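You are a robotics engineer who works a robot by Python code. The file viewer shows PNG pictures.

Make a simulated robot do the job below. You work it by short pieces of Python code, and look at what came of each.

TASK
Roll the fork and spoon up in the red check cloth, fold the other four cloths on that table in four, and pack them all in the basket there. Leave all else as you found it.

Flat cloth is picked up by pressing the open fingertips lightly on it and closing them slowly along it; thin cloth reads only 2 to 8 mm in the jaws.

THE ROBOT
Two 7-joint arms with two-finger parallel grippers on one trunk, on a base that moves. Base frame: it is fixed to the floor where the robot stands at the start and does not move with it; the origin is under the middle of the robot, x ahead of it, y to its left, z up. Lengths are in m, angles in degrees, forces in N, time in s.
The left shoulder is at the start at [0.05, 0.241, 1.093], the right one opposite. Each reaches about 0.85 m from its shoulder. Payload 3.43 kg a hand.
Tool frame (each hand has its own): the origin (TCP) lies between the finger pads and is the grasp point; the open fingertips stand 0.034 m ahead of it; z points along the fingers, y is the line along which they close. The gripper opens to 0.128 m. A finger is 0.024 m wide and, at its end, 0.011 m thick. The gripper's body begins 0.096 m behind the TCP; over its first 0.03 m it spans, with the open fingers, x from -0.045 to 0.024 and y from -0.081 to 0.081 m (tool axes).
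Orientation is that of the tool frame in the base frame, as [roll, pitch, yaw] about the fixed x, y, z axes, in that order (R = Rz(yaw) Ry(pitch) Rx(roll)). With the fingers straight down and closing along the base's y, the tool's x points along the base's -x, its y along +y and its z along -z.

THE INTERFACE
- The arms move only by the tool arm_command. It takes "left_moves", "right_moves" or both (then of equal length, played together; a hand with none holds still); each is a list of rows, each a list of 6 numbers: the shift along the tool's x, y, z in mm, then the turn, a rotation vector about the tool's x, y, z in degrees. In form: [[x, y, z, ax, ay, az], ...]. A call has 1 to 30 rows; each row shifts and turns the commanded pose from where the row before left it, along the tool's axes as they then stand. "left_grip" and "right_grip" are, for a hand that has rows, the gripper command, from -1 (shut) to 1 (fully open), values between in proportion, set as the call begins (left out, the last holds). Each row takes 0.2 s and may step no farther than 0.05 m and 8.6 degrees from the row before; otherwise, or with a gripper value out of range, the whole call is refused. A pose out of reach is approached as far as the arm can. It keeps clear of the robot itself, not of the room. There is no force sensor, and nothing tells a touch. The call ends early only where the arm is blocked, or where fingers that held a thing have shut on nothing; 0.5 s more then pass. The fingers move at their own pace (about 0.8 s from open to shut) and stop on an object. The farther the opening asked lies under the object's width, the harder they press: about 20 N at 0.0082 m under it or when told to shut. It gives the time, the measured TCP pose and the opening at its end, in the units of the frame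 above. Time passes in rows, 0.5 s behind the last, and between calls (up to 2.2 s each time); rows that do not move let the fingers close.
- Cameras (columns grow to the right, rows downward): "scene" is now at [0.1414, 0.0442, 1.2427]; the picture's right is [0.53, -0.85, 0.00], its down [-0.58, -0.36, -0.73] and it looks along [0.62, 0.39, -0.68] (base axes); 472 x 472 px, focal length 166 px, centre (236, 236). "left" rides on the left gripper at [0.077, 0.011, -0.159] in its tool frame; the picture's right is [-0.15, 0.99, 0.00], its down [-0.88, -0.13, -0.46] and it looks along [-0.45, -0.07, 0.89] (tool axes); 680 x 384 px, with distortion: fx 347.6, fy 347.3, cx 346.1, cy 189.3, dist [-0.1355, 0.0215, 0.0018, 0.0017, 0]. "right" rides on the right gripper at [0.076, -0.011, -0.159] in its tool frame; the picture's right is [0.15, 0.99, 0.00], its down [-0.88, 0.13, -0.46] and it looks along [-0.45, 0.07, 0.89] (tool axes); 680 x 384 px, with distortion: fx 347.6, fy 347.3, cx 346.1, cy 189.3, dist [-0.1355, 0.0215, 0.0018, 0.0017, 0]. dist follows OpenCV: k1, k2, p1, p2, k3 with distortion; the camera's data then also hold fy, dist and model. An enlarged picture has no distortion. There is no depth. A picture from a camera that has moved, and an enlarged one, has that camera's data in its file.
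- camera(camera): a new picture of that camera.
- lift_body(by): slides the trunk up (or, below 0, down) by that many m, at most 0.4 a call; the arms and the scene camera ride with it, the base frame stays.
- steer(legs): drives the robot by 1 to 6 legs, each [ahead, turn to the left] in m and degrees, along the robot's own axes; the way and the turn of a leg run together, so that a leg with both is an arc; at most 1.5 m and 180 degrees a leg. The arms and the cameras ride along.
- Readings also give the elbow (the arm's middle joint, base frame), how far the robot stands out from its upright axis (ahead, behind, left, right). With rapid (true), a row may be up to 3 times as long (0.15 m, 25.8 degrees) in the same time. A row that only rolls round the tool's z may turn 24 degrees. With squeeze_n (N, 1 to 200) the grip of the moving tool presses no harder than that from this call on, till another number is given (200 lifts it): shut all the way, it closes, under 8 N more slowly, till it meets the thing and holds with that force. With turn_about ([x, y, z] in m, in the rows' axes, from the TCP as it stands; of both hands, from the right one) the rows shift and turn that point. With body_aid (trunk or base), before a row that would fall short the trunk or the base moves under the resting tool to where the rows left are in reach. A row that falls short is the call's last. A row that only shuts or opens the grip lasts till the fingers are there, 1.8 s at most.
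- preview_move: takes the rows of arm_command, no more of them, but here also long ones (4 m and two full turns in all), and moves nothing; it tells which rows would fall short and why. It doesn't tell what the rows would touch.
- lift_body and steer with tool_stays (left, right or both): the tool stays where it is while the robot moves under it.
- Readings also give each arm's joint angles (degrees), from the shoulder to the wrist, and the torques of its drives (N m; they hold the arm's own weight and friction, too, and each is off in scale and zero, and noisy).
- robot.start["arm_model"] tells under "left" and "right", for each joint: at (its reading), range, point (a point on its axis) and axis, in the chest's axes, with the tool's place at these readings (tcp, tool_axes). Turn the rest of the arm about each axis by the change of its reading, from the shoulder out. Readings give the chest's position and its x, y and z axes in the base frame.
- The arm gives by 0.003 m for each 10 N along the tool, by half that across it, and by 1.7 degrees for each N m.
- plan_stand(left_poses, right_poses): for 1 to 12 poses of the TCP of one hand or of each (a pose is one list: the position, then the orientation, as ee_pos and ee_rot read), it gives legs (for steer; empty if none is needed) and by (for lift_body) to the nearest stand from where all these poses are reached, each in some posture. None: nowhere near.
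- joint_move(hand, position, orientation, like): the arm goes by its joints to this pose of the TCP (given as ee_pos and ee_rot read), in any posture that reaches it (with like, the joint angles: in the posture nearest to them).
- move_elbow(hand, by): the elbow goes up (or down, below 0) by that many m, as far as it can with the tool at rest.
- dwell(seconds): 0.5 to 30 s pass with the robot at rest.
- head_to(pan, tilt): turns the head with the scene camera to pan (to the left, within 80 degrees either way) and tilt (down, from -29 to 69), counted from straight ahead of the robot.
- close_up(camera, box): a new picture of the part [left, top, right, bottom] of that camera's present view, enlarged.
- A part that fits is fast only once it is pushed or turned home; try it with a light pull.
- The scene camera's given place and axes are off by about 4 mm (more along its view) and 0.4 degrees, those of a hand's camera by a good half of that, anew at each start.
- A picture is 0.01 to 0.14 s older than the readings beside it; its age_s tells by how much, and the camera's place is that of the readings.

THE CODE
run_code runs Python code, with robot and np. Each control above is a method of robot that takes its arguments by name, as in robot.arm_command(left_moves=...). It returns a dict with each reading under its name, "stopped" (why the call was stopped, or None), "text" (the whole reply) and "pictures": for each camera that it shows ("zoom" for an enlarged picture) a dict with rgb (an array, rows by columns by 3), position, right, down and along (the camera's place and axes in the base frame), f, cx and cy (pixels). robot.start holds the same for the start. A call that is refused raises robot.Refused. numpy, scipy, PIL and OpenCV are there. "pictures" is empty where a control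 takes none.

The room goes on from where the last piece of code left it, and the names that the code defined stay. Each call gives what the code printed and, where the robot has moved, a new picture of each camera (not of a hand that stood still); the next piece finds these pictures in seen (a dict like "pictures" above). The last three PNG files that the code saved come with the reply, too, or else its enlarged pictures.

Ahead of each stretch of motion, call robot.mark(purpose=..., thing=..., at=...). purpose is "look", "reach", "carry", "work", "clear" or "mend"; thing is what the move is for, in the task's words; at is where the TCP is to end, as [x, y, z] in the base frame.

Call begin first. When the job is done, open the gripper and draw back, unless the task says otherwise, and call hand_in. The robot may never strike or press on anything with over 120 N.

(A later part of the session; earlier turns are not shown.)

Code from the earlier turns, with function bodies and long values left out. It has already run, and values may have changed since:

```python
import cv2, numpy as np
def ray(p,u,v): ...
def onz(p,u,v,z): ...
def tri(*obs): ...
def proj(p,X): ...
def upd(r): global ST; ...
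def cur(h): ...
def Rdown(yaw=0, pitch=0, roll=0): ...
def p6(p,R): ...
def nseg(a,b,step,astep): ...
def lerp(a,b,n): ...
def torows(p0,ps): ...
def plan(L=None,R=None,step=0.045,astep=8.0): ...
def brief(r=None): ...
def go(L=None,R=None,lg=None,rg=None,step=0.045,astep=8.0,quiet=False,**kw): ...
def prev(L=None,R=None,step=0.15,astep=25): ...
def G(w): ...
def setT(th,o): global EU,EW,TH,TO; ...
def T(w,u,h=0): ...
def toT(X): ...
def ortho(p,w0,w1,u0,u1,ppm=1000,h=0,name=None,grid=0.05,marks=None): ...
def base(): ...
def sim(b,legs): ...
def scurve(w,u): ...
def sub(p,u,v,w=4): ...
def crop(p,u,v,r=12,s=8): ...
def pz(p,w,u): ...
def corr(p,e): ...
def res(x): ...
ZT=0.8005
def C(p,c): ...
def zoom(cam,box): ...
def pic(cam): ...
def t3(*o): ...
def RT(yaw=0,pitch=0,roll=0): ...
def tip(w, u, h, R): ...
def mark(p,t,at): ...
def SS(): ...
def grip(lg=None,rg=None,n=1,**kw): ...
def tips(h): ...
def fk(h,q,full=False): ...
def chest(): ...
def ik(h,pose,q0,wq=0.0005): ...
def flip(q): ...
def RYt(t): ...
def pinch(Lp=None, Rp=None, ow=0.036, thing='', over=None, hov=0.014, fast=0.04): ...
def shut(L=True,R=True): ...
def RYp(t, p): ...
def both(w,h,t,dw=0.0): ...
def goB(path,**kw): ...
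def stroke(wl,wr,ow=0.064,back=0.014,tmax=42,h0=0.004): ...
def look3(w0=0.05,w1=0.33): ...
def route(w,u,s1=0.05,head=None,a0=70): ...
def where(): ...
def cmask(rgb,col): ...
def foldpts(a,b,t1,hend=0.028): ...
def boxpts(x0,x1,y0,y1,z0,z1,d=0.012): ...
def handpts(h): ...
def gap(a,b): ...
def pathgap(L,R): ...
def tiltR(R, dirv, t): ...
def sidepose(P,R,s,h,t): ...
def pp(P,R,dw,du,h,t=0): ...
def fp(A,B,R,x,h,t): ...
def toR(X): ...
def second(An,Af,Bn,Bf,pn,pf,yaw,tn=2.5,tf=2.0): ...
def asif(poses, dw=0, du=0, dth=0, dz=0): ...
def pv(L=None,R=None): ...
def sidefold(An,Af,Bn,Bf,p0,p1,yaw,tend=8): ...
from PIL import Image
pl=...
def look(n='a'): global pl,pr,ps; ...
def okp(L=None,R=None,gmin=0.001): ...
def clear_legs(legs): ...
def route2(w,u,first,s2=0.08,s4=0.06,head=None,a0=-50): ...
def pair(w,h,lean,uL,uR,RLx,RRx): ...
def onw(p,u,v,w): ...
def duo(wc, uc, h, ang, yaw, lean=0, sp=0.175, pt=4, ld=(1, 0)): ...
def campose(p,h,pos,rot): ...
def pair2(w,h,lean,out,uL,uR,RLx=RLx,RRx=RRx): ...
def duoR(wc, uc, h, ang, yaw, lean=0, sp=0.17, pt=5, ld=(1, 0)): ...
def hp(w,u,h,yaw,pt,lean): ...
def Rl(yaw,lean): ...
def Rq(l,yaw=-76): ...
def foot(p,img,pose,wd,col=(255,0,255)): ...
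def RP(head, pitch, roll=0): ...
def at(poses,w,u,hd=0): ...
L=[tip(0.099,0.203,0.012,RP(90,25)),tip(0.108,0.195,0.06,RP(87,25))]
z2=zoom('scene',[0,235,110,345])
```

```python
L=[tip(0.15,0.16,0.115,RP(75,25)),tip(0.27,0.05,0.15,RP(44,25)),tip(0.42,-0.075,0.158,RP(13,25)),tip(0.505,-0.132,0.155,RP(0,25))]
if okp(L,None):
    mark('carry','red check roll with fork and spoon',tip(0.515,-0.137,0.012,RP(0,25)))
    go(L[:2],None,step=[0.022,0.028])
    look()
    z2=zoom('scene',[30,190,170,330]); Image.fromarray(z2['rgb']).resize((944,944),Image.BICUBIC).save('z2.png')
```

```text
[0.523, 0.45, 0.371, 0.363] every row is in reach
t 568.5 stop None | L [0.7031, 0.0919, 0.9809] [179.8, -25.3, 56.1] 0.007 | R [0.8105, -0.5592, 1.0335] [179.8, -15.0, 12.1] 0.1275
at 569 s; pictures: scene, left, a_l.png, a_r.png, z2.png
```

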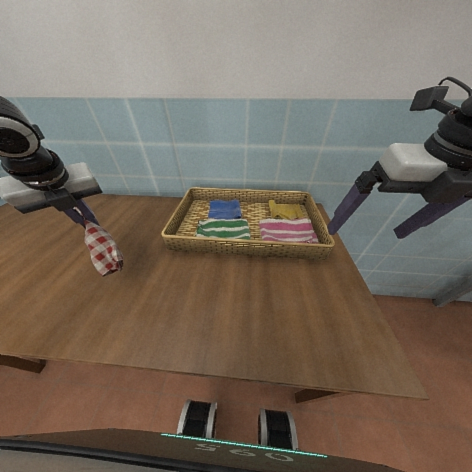

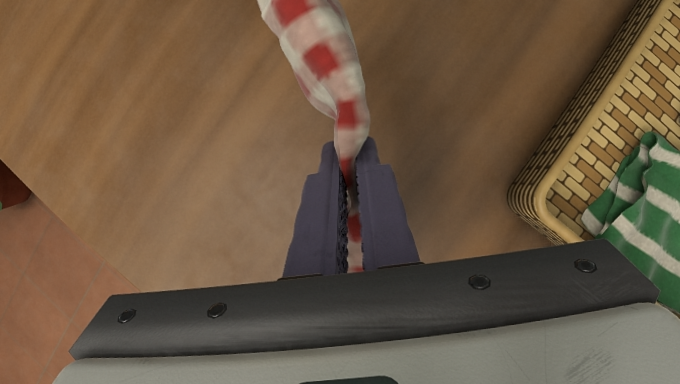

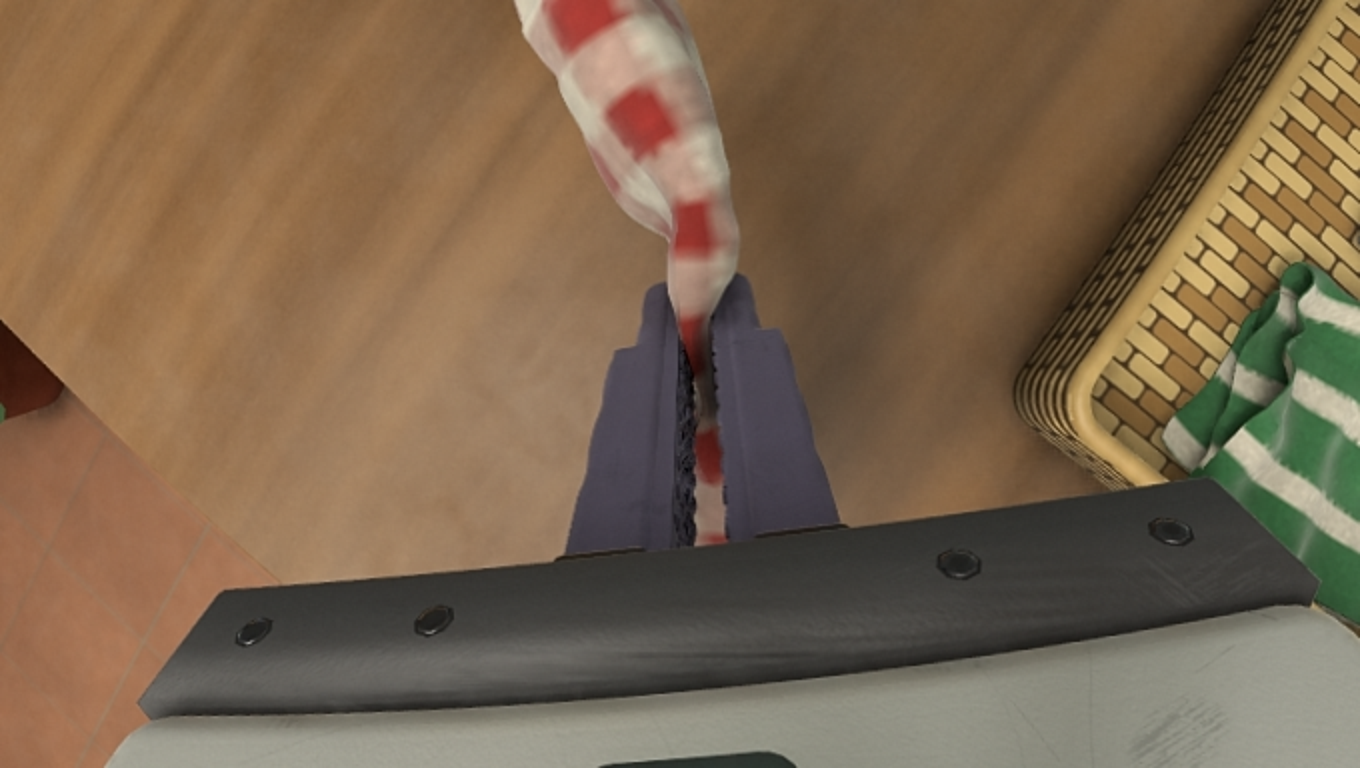

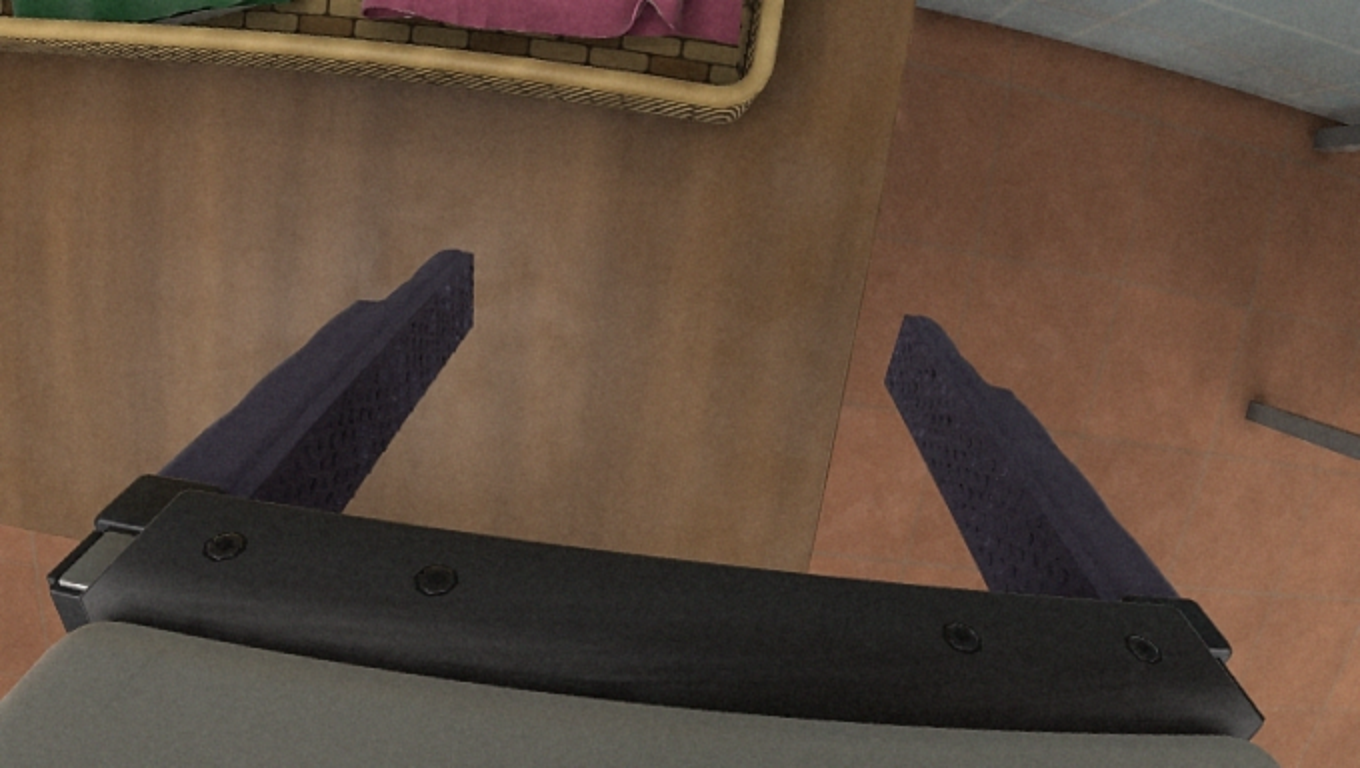

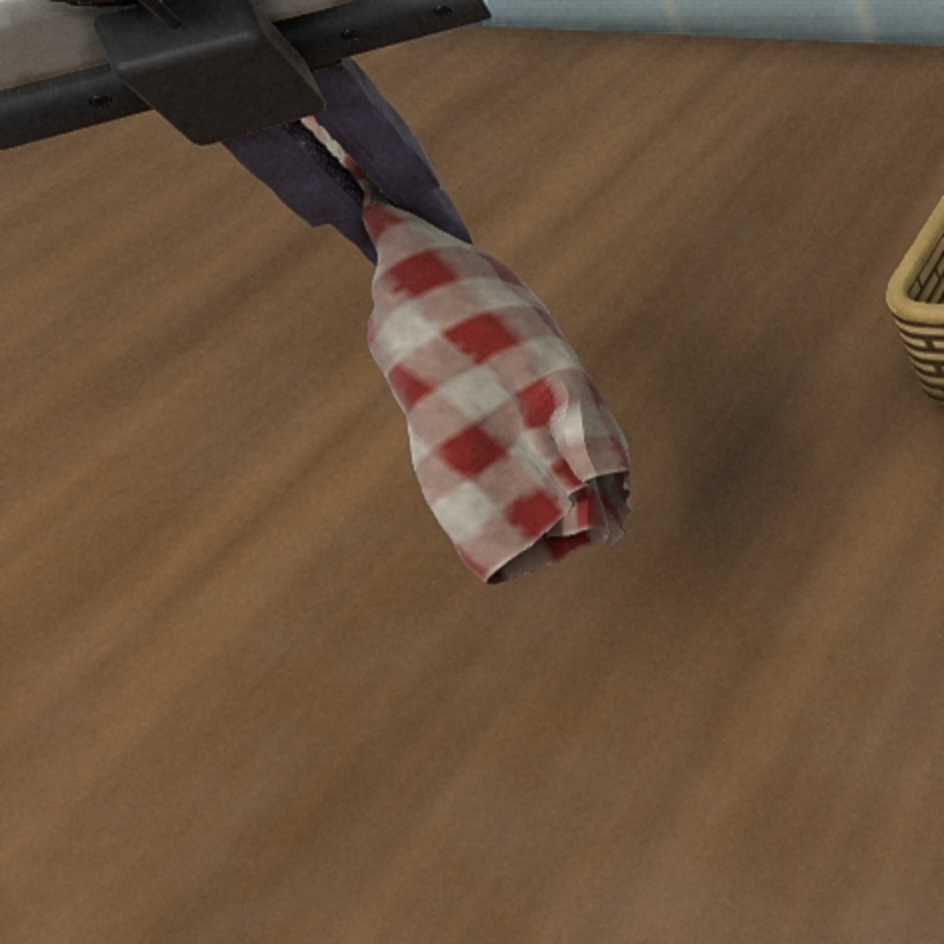

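```python
def onsph(p,u,v,c,r):
    o,d=ray(p,u,v);d=d/np.linalg.norm(d);oc=o-c;bq=oc@d;D=bq*bq-(oc@oc-r*r)
    return [toT(o+d*t) for t in (-bq-np.sqrt(D),-bq+np.sqrt(D))] if D>0 else None
c=T(0.27,0.05,0.175)
for (x,y) in [(490,582),(625,475),(570,500),(620,535)]:
    for r in (0.15,0.165):
        s=onsph(z2,x/2,y/2,c,r)[0];dv=s-toT(c);print((x,y),r,np.round(s,3),'along',round(dv[0]*np.cos(np.radians(44))+dv[1]*np.sin(np.radians(44)),3),'side',round(-dv[0]*np.sin(np.radians(44))+dv[1]*np.cos(np.radians(44)),3))
```

```text
Traceback (most recent call last):
  File "code220", line 7, in <module>
    s=onsph(z2,x/2,y/2,c,r)[0];dv=s-toT(c);print((x,y),r,np.round(s,3),'along',round(dv[0]*np.cos(np.radians(44))+dv[1]*np.sin(np.radians(44)),3),'side',round(-dv[0]*np.sin(np.radians(44))+dv[1]*np.cos(np.radians(44)),3))
      ~~~~~~~~~~~~~~~~~~~~~^^^
TypeError: 'NoneType' object is not subscriptable
at 569 s; pictures: none, as the robot has not moved
```

```python
hd=np.radians(44)
for (x,y) in [(490,582),(625,475),(570,500),(378,205)]:
    print((x,y))
    for h in (0.20,0.17,0.15,0.13,0.11,0.09,0.07,0.05):
        s=toT(onz(z2,x/2,y/2,ZT+h));dv=s-toT(c)
        print('  h',h,'along',round(dv[0]*np.cos(hd)+dv[1]*np.sin(hd),3),'side',round(-dv[0]*np.sin(hd)+dv[1]*np.cos(hd),3),'dist',round(np.linalg.norm(dv),3))
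```

```text
(490, 582)
  h 0.2 along -0.259 side -0.008 dist 0.261
  h 0.17 along -0.226 side 0.0 dist 0.226
  h 0.15 along -0.204 side 0.006 dist 0.205
  h 0.13 along -0.181 side 0.012 dist 0.187
  h 0.11 along -0.159 side 0.018 dist 0.173
  h 0.09 along -0.137 side 0.024 dist 0.163
  h 0.07 along -0.115 side 0.03 dist 0.158
  h 0.05 along -0.092 side 0.036 dist 0.159
(625, 475)
  h 0.2 along -0.244 side -0.042 dist 0.249
  h 0.17 along -0.208 side -0.038 dist 0.212
  h 0.15 along -0.184 side -0.035 dist 0.189
  h 0.13 along -0.161 side -0.032 dist 0.17
  h 0.11 along -0.137 side -0.028 dist 0.154
  h 0.09 along -0.114 side -0.025 dist 0.144
  h 0.07 along -0.09 side -0.022 dist 0.14
  h 0.05 along -0.066 side -0.019 dist 0.143
(570, 500)
  h 0.2 along -0.244 side -0.029 dist 0.247
  h 0.17 along -0.208 side -0.023 dist 0.21
  h 0.15 along -0.185 side -0.019 dist 0.187
  h 0.13 along -0.161 side -0.014 dist 0.168
  h 0.11 along -0.137 side -0.01 dist 0.152
  h 0.09 along -0.114 side -0.006 dist 0.142
  h 0.07 along -0.09 side -0.002 dist 0.138
  h 0.05 along -0.066 side 0.002 dist 0.142
(378, 205)
  h 0.2 along -0.059 side -0.005 dist 0.064
  h 0.17 along -0.0 side 0.004 dist 0.007
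  h 0.15 along 0.039 side 0.01 dist 0.048
  h 0.13 along 0.078 side 0.017 dist 0.092
  h 0.11 along 0.118 side 0.023 dist 0.136
  h 0.09 along 0.157 side 0.029 dist 0.181
  h 0.07 along 0.196 side 0.035 dist 0.226
  h 0.05 along 0.236 side 0.042 dist 0.27
at 569 s; pictures: none, as the robot has not moved
```

```python
L=[tip(0.42,-0.07,0.168,RP(14,24)),tip(0.505,-0.128,0.165,RP(1,23)),tip(0.512,-0.133,0.135,RP(0,23))]
if okp(L,None):
    mark('carry','red check roll with fork and spoon',tip(0.515,-0.137,0.012,RP(0,25)))
    go(L,None,step=[0.028,0.024,0.012])
    look()
    z2=zoom('scene',[135,170,235,270]); Image.fromarray(z2['rgb']).resize((944,944),Image.BICUBIC).save('z2.png')
```

```text
[0.375, 0.366, 0.367] every row is in reach
t 572.8 stop None | L [0.9717, -0.0278, 0.9658] [179.8, -22.9, 11.9] 0.0068 | R [0.8107, -0.5594, 1.0333] [179.9, -15.0, 12.0] 0.1275
at 574 s; pictures: scene, left, a_l.png, a_r.png, z2.png
```

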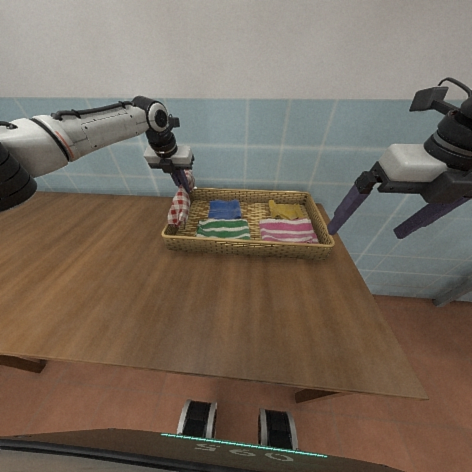

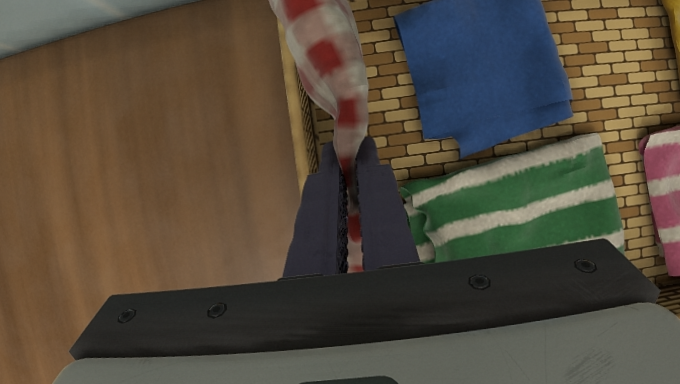

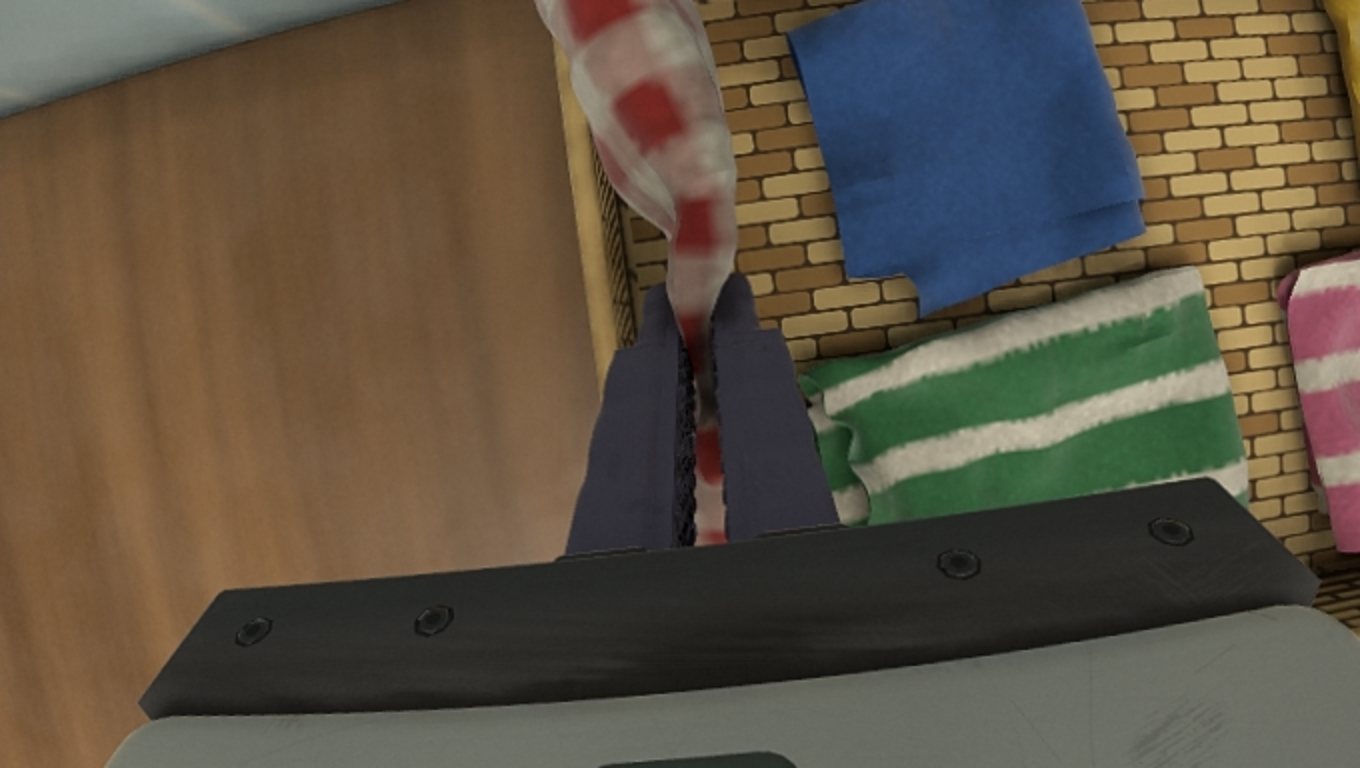

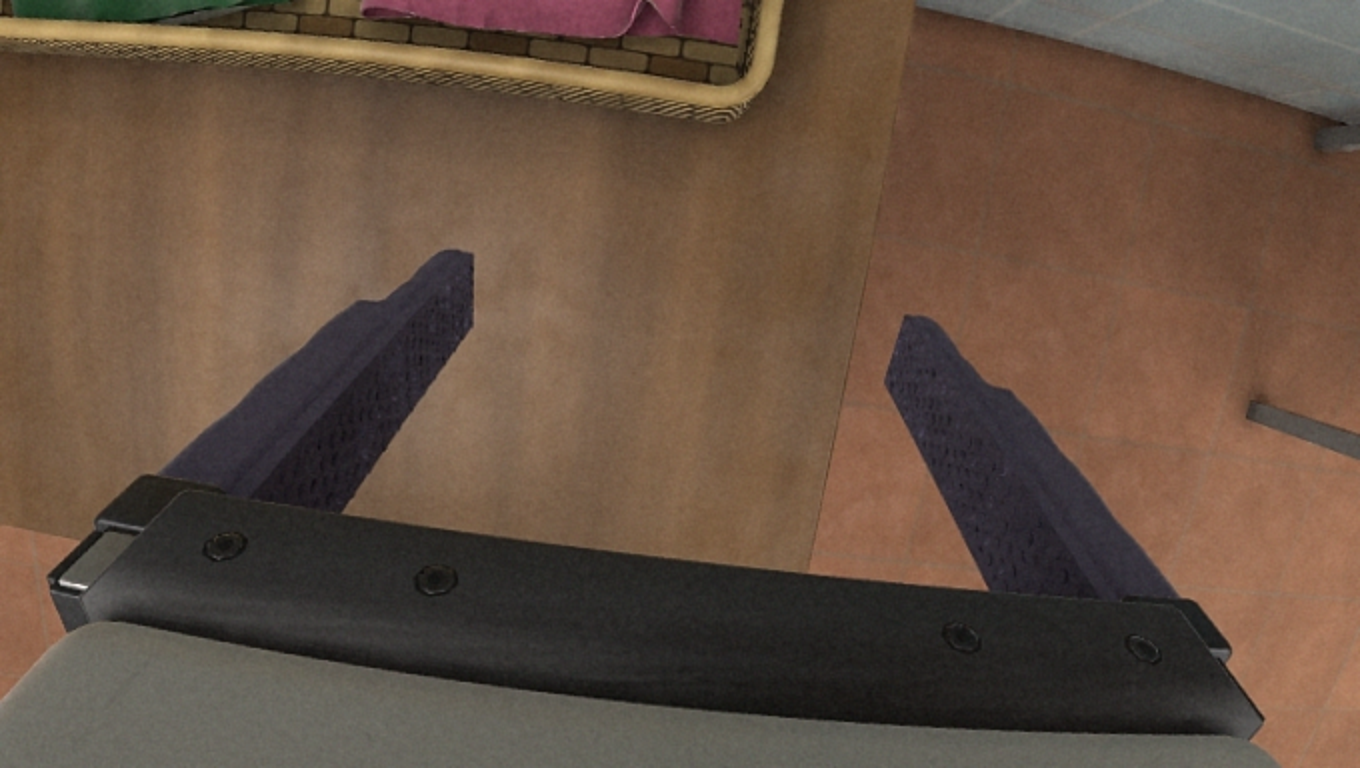

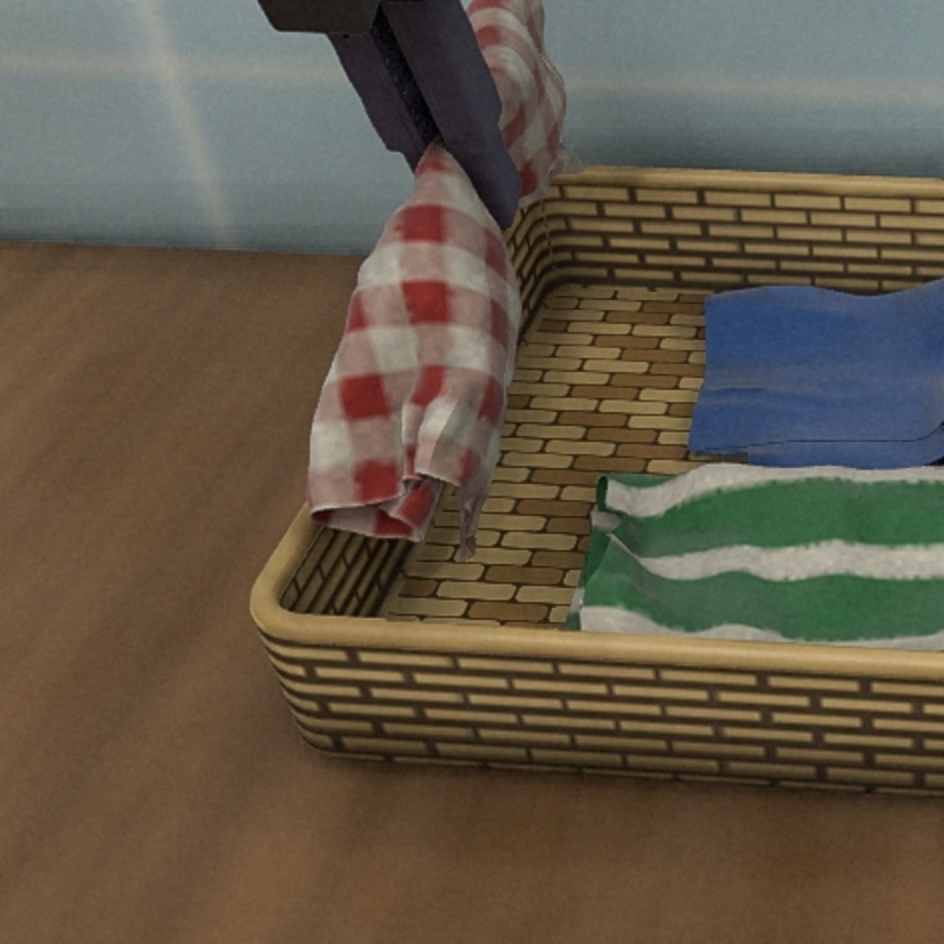

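```python
for nm,(x,y) in dict(flap=(468,558),endL=(310,515),endR=(420,540),top=(440,478)).items():
    print(nm,[np.round(onw(z2,x/2,y/2,w),3) for w in (0.36,0.38,0.40)])
for nm,(x,y) in dict(farflap=(580,168),farR=(565,110),farTop=(510,0)).items():
    print(nm,[np.round(onw(z2,x/2,y/2,w),3) for w in (0.62,0.645,0.665)])
for nm,(x,y) in dict(rimNL=(283,605),rimNL2=(312,520),rimFar=(560,182)).items(): print(nm,toT(onz(z2,x/2,y/2,ZT+0.064)))
for (x,y) in [(540,0),(700,0),(590,130),(725,130)]: print((x,y),[toT(onz(pl,x/2,y/2,ZT+h)) for h in (0.14,0.155)])
```

```text
flap [array([ 0.36 , -0.163,  0.079]), array([ 0.38 , -0.153,  0.061]), array([ 0.4  , -0.143,  0.044])]
endL [array([ 0.36 , -0.11 ,  0.095]), array([ 0.38 , -0.098,  0.078]), array([ 0.4  , -0.085,  0.061])]
endR [array([ 0.36 , -0.148,  0.086]), array([ 0.38 , -0.137,  0.069]), array([ 0.4  , -0.126,  0.052])]
top [array([ 0.36 , -0.161,  0.114]), array([ 0.38 , -0.151,  0.098]), array([ 0.4  , -0.141,  0.083])]
farflap [array([ 0.62 , -0.138,  0.099]), array([ 0.645, -0.13 ,  0.086]), array([ 0.665, -0.123,  0.076])]
farR [array([ 0.62 , -0.136,  0.127]), array([ 0.645, -0.127,  0.115]), array([ 0.665, -0.12 ,  0.106])]
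farTop [array([ 0.62 , -0.12 ,  0.176]), array([ 0.645, -0.11 ,  0.166]), array([ 0.665, -0.103,  0.159])]
rimNL [ 0.346  -0.0974  0.064 ]
rimNL2 [ 0.3939 -0.089   0.064 ]
rimFar [ 0.6725 -0.1088  0.064 ]
(540, 0) [array([ 0.6114, -0.1   ,  0.14  ]), array([ 0.6036, -0.1032,  0.155 ])]
(700, 0) [array([ 0.6027, -0.1471,  0.14  ]), array([ 0.5956, -0.1468,  0.155 ])]
(590, 130) [array([ 0.5692, -0.11  ,  0.14  ]), array([ 0.5645, -0.1124,  0.155 ])]
(725, 130) [array([ 0.563, -0.149,  0.14 ]), array([ 0.5588, -0.1485,  0.155 ])]
at 574 s; pictures: none, as the robot has not moved
```

```python
L=[tip(0.510,-0.141,0.112,RP(-3.5,23)),tip(0.510,-0.139,0.083,RP(-3.5,23)),tip(0.511,-0.152,0.052,RP(-2.5,24))]
if okp(L,None):
    mark('carry','red check roll with fork and spoon',tip(0.514,-0.143,0.013,RP(-2,25)))
    go(L,None,step=[0.012,0.012,0.009])
    look()
    z2=zoom('scene',[145,175,235,265]); Image.fromarray(z2['rgb']).resize((944,944),Image.BICUBIC).save('z2.png')
```

```text
[0.369, 0.37, 0.371] every row is in reach
t 578.5 stop None | L [0.9749, -0.0456, 0.8837] [179.9, -23.9, 9.3] 0.0068 | R [0.8106, -0.5594, 1.0333] [179.9, -15.0, 12.0] 0.1275
at 579 s; pictures: scene, left, a_l.png, a_r.png, z2.png
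```

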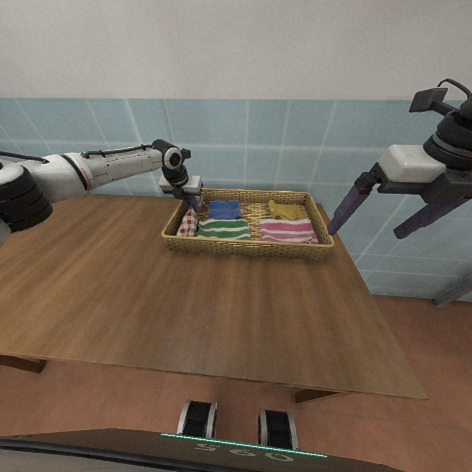

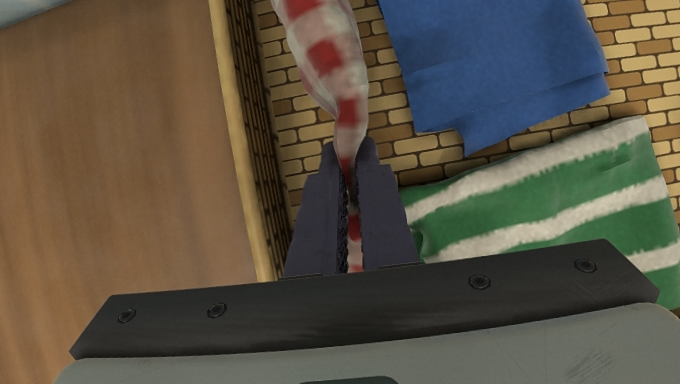

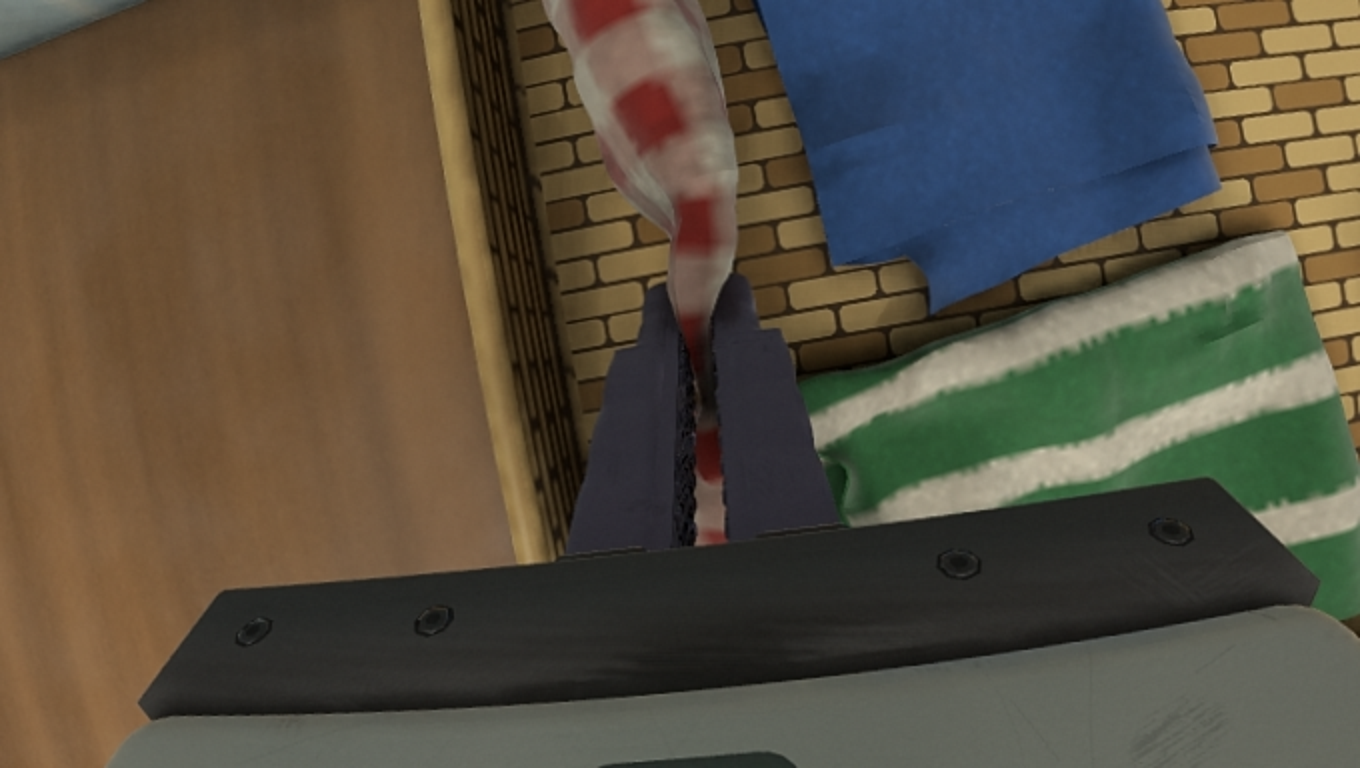

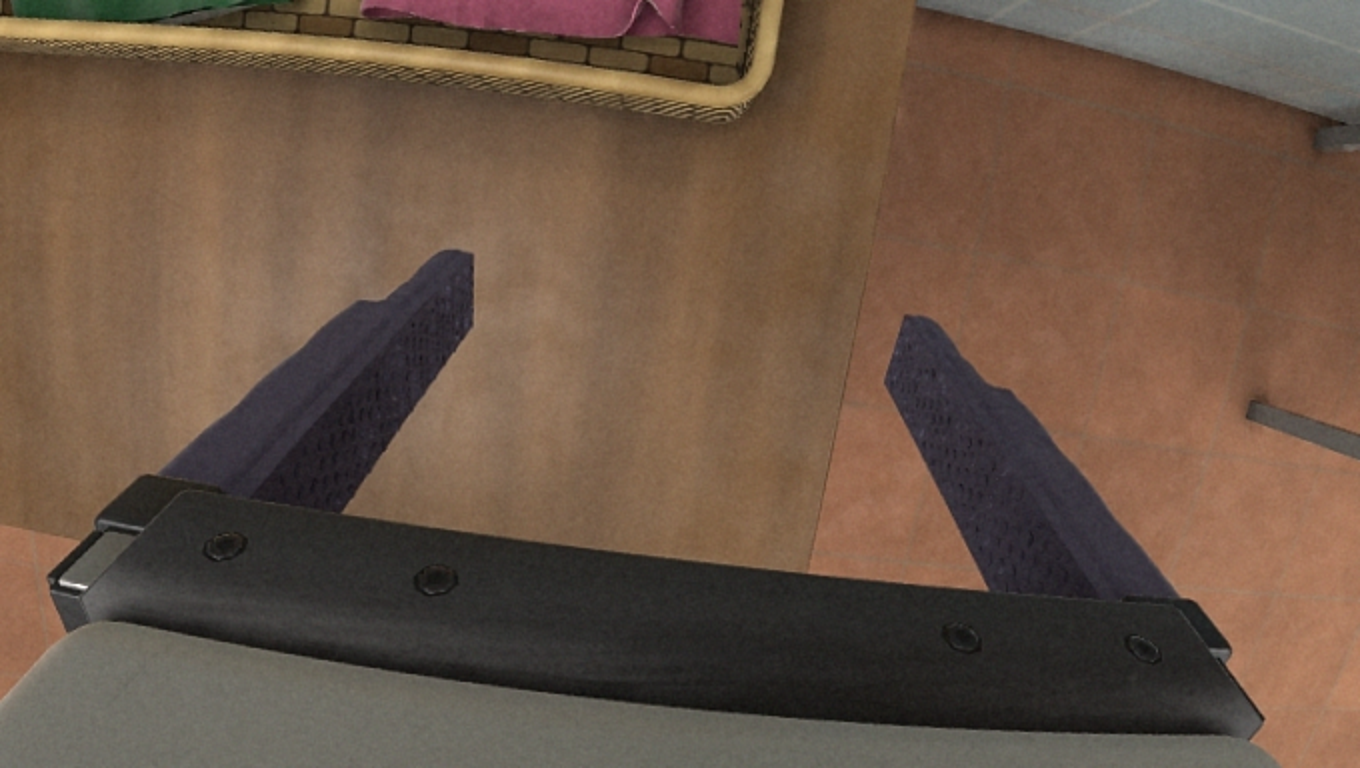

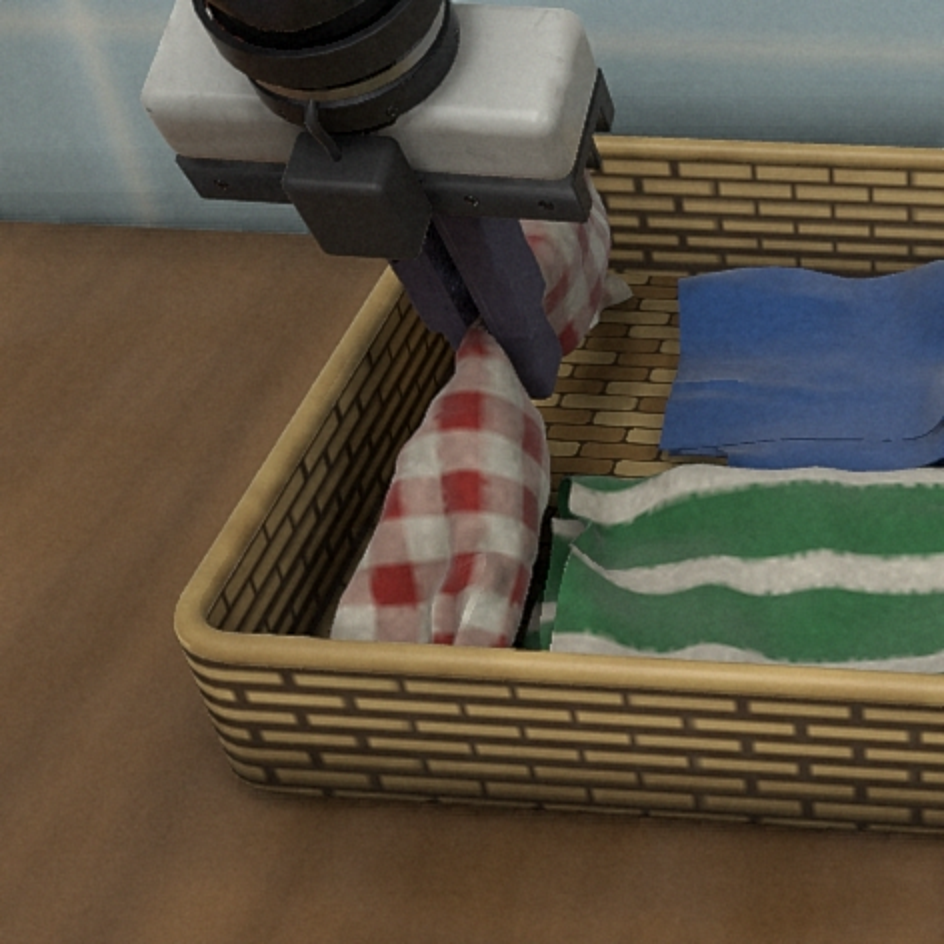

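```python
L=[tip(0.512,-0.153,0.034,RP(-5,25)),tip(0.514,-0.147,0.013,RP(-3.5,25))]
if okp(L,None):
    go(L,None,step=[0.007,0.007]);print(tips('left'))
    mark('clear','red check roll with fork and spoon',tip(0.45,-0.14,0.16,RP(0,25)))
    grip(G(0.05),None,squeeze_n=20)
    look()
    z2=zoom('scene',[145,175,235,265]); Image.fromarray(z2['rgb']).resize((944,944),Image.BICUBIC).save('z2.png')
```

```text
[0.373, 0.375] every row is in reach
t 583.6 stop None | L [0.9757, -0.0405, 0.8476] [-179.7, -24.9, 8.4] 0.0072 | R [0.8103, -0.5596, 1.0334] [179.9, -15.0, 12.0] 0.1275
[ 0.5136 -0.1467  0.0163]
t 584.5 stop None | L [0.9755, -0.0405, 0.8444] [-179.6, -24.9, 8.4] 0.0503 | R [0.8106, -0.5595, 1.0334] [179.9, -15.0, 12.0] 0.1275
at 585 s; pictures: scene, left, a_l.png, a_r.png, z2.png
```

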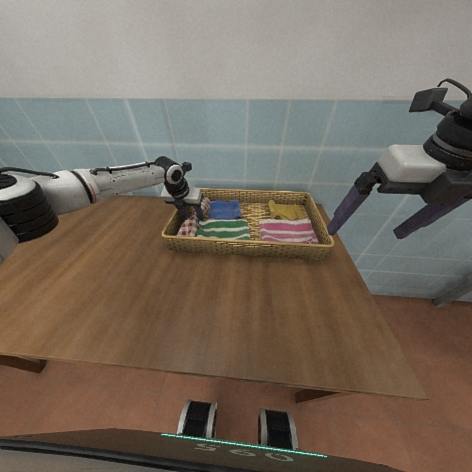

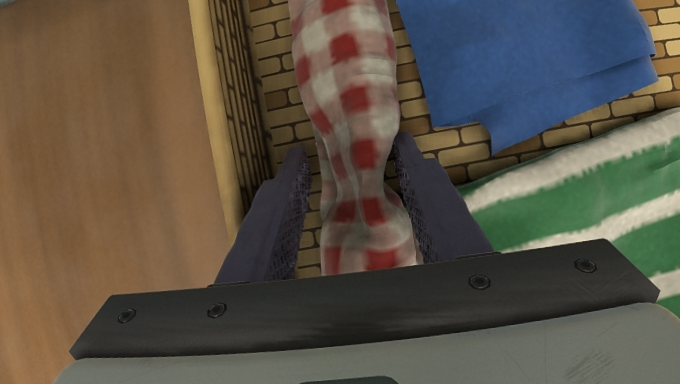

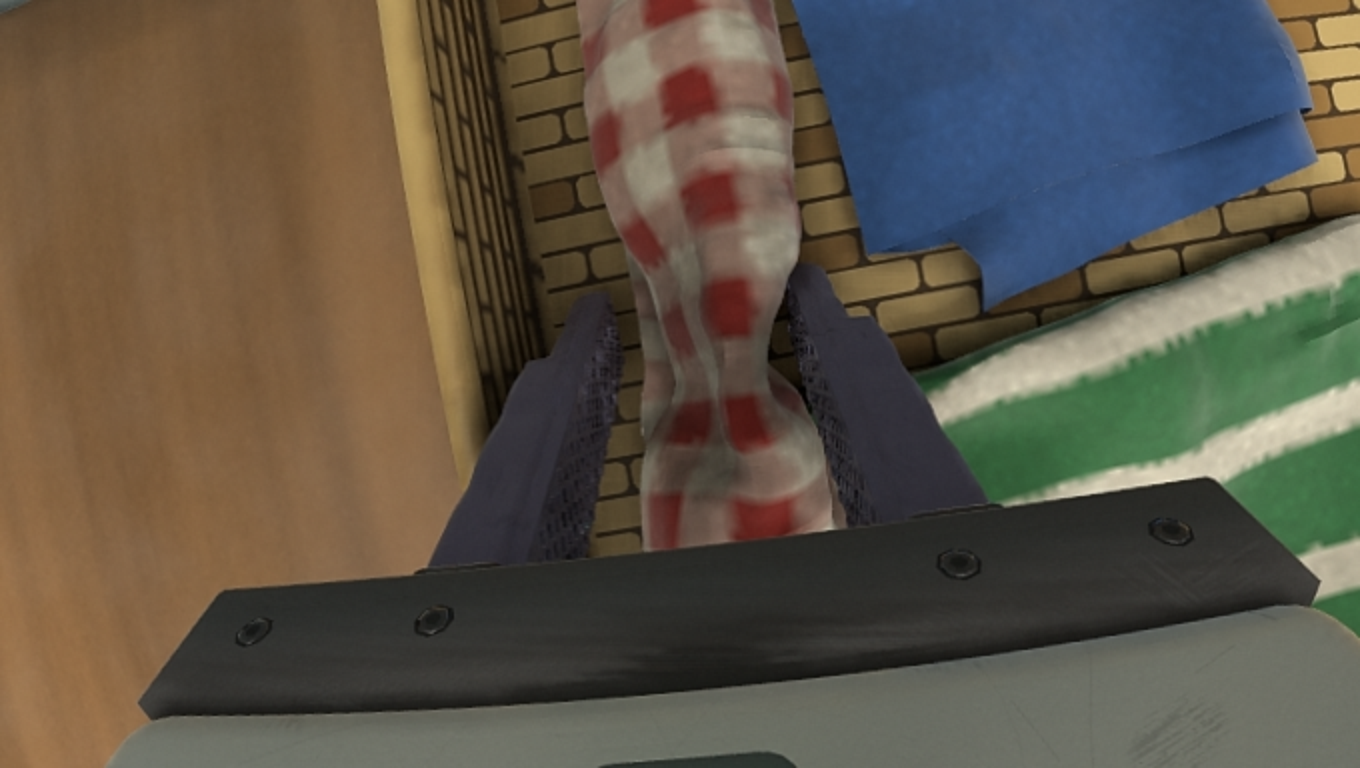

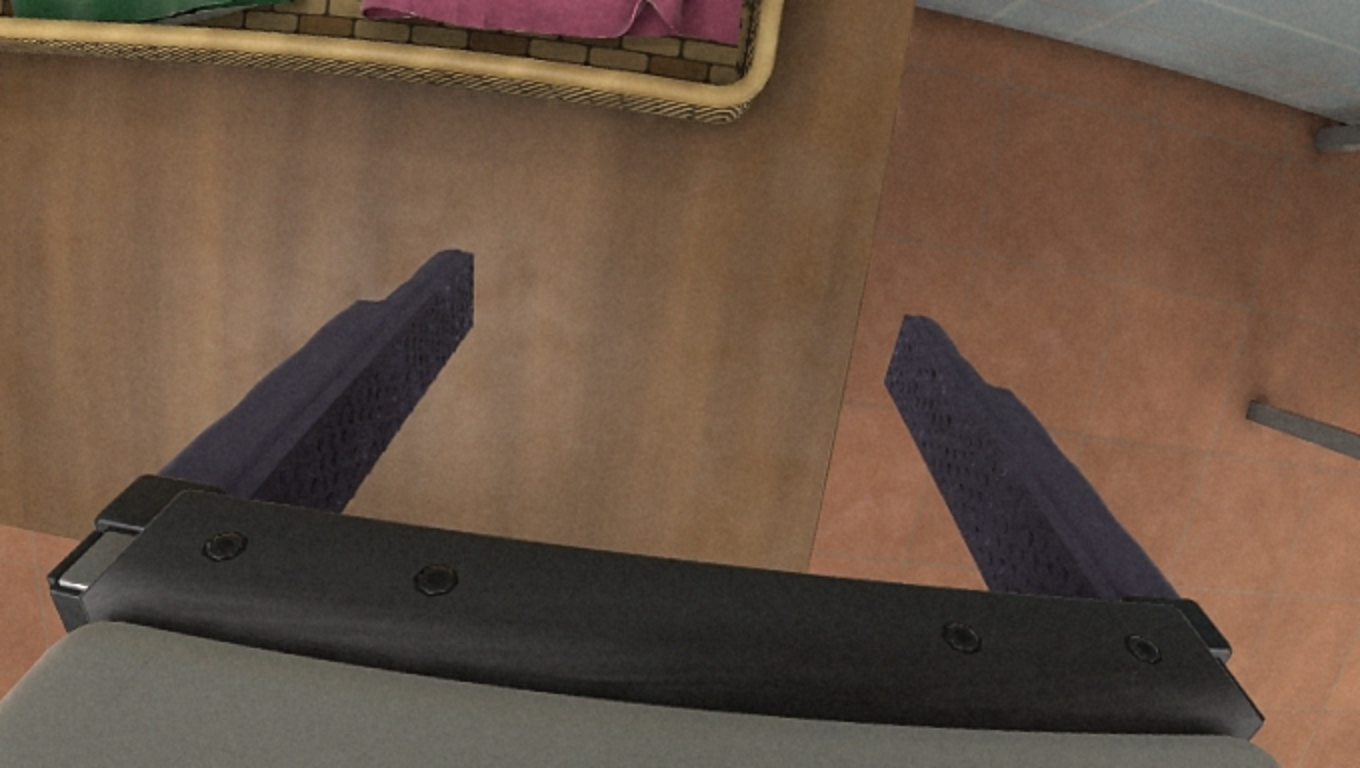

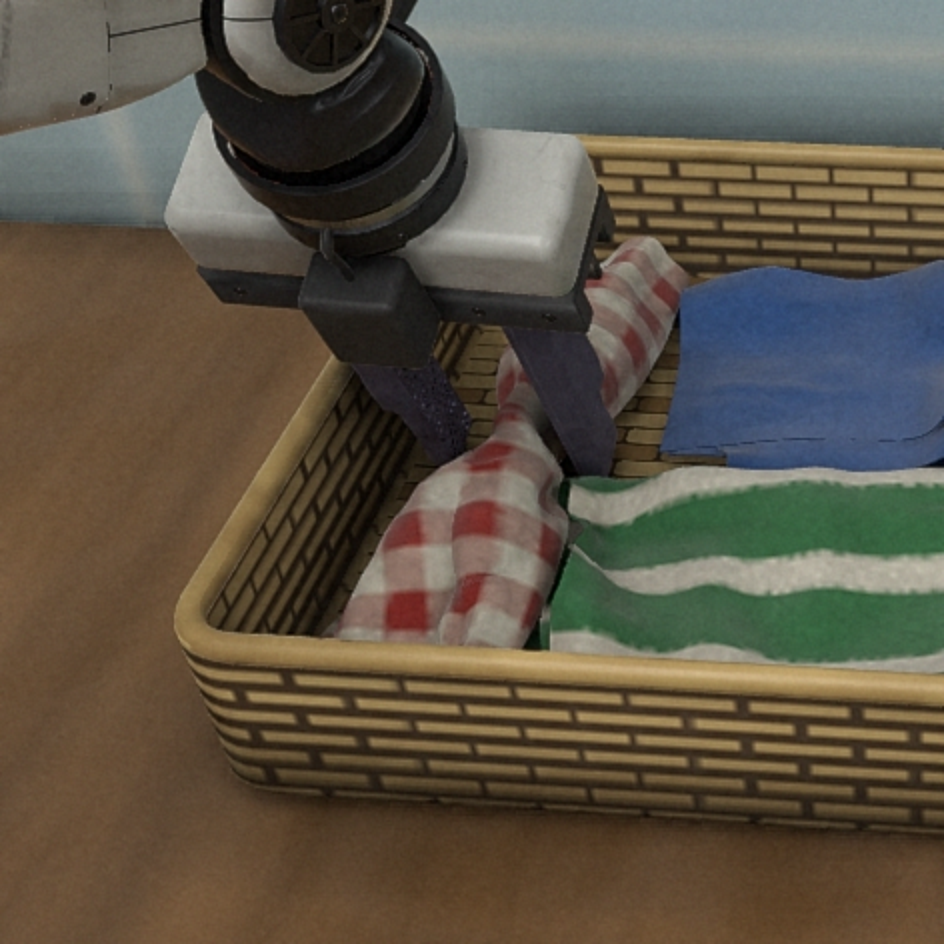

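```python
L=[tip(0.505,-0.147,0.05,RP(-3.5,25)),tip(0.48,-0.146,0.095,RP(-3,25))]
L2=[tip(0.41,-0.145,0.16,RP(0,25)),tip(0.33,-0.14,0.19,RP(0,25))]
if okp(L+L2,None):
    mark('clear','red check roll with fork and spoon',L2[-1])
    go(L,None,step=[0.012,0.025],quiet=True)
    go(L2,None,lg=1,step=0.035)
    look()
    ortho([pl],0.30,0.70,-0.42,-0.06,ppm=2400,h=0.015,name='o.png')
    z2=zoom('scene',[155,170,340,265]); Image.fromarray(z2['rgb']).resize((944,944),Image.BICUBIC).save('z2.png')
    Image.open('a_l.png').save('a_l2.png')
```

```text
[0.375, 0.354, 0.32, 0.316] every row is in reach
t 588.3 stop None | L [0.7935, -0.0721, 1.0207] [179.8, -25.1, 12.0] 0.1275 | R [0.8108, -0.5595, 1.0333] [179.9, -15.0, 12.0] 0.1275
at 588 s; pictures: scene, left, o.png, z2.png, a_l2.png
```

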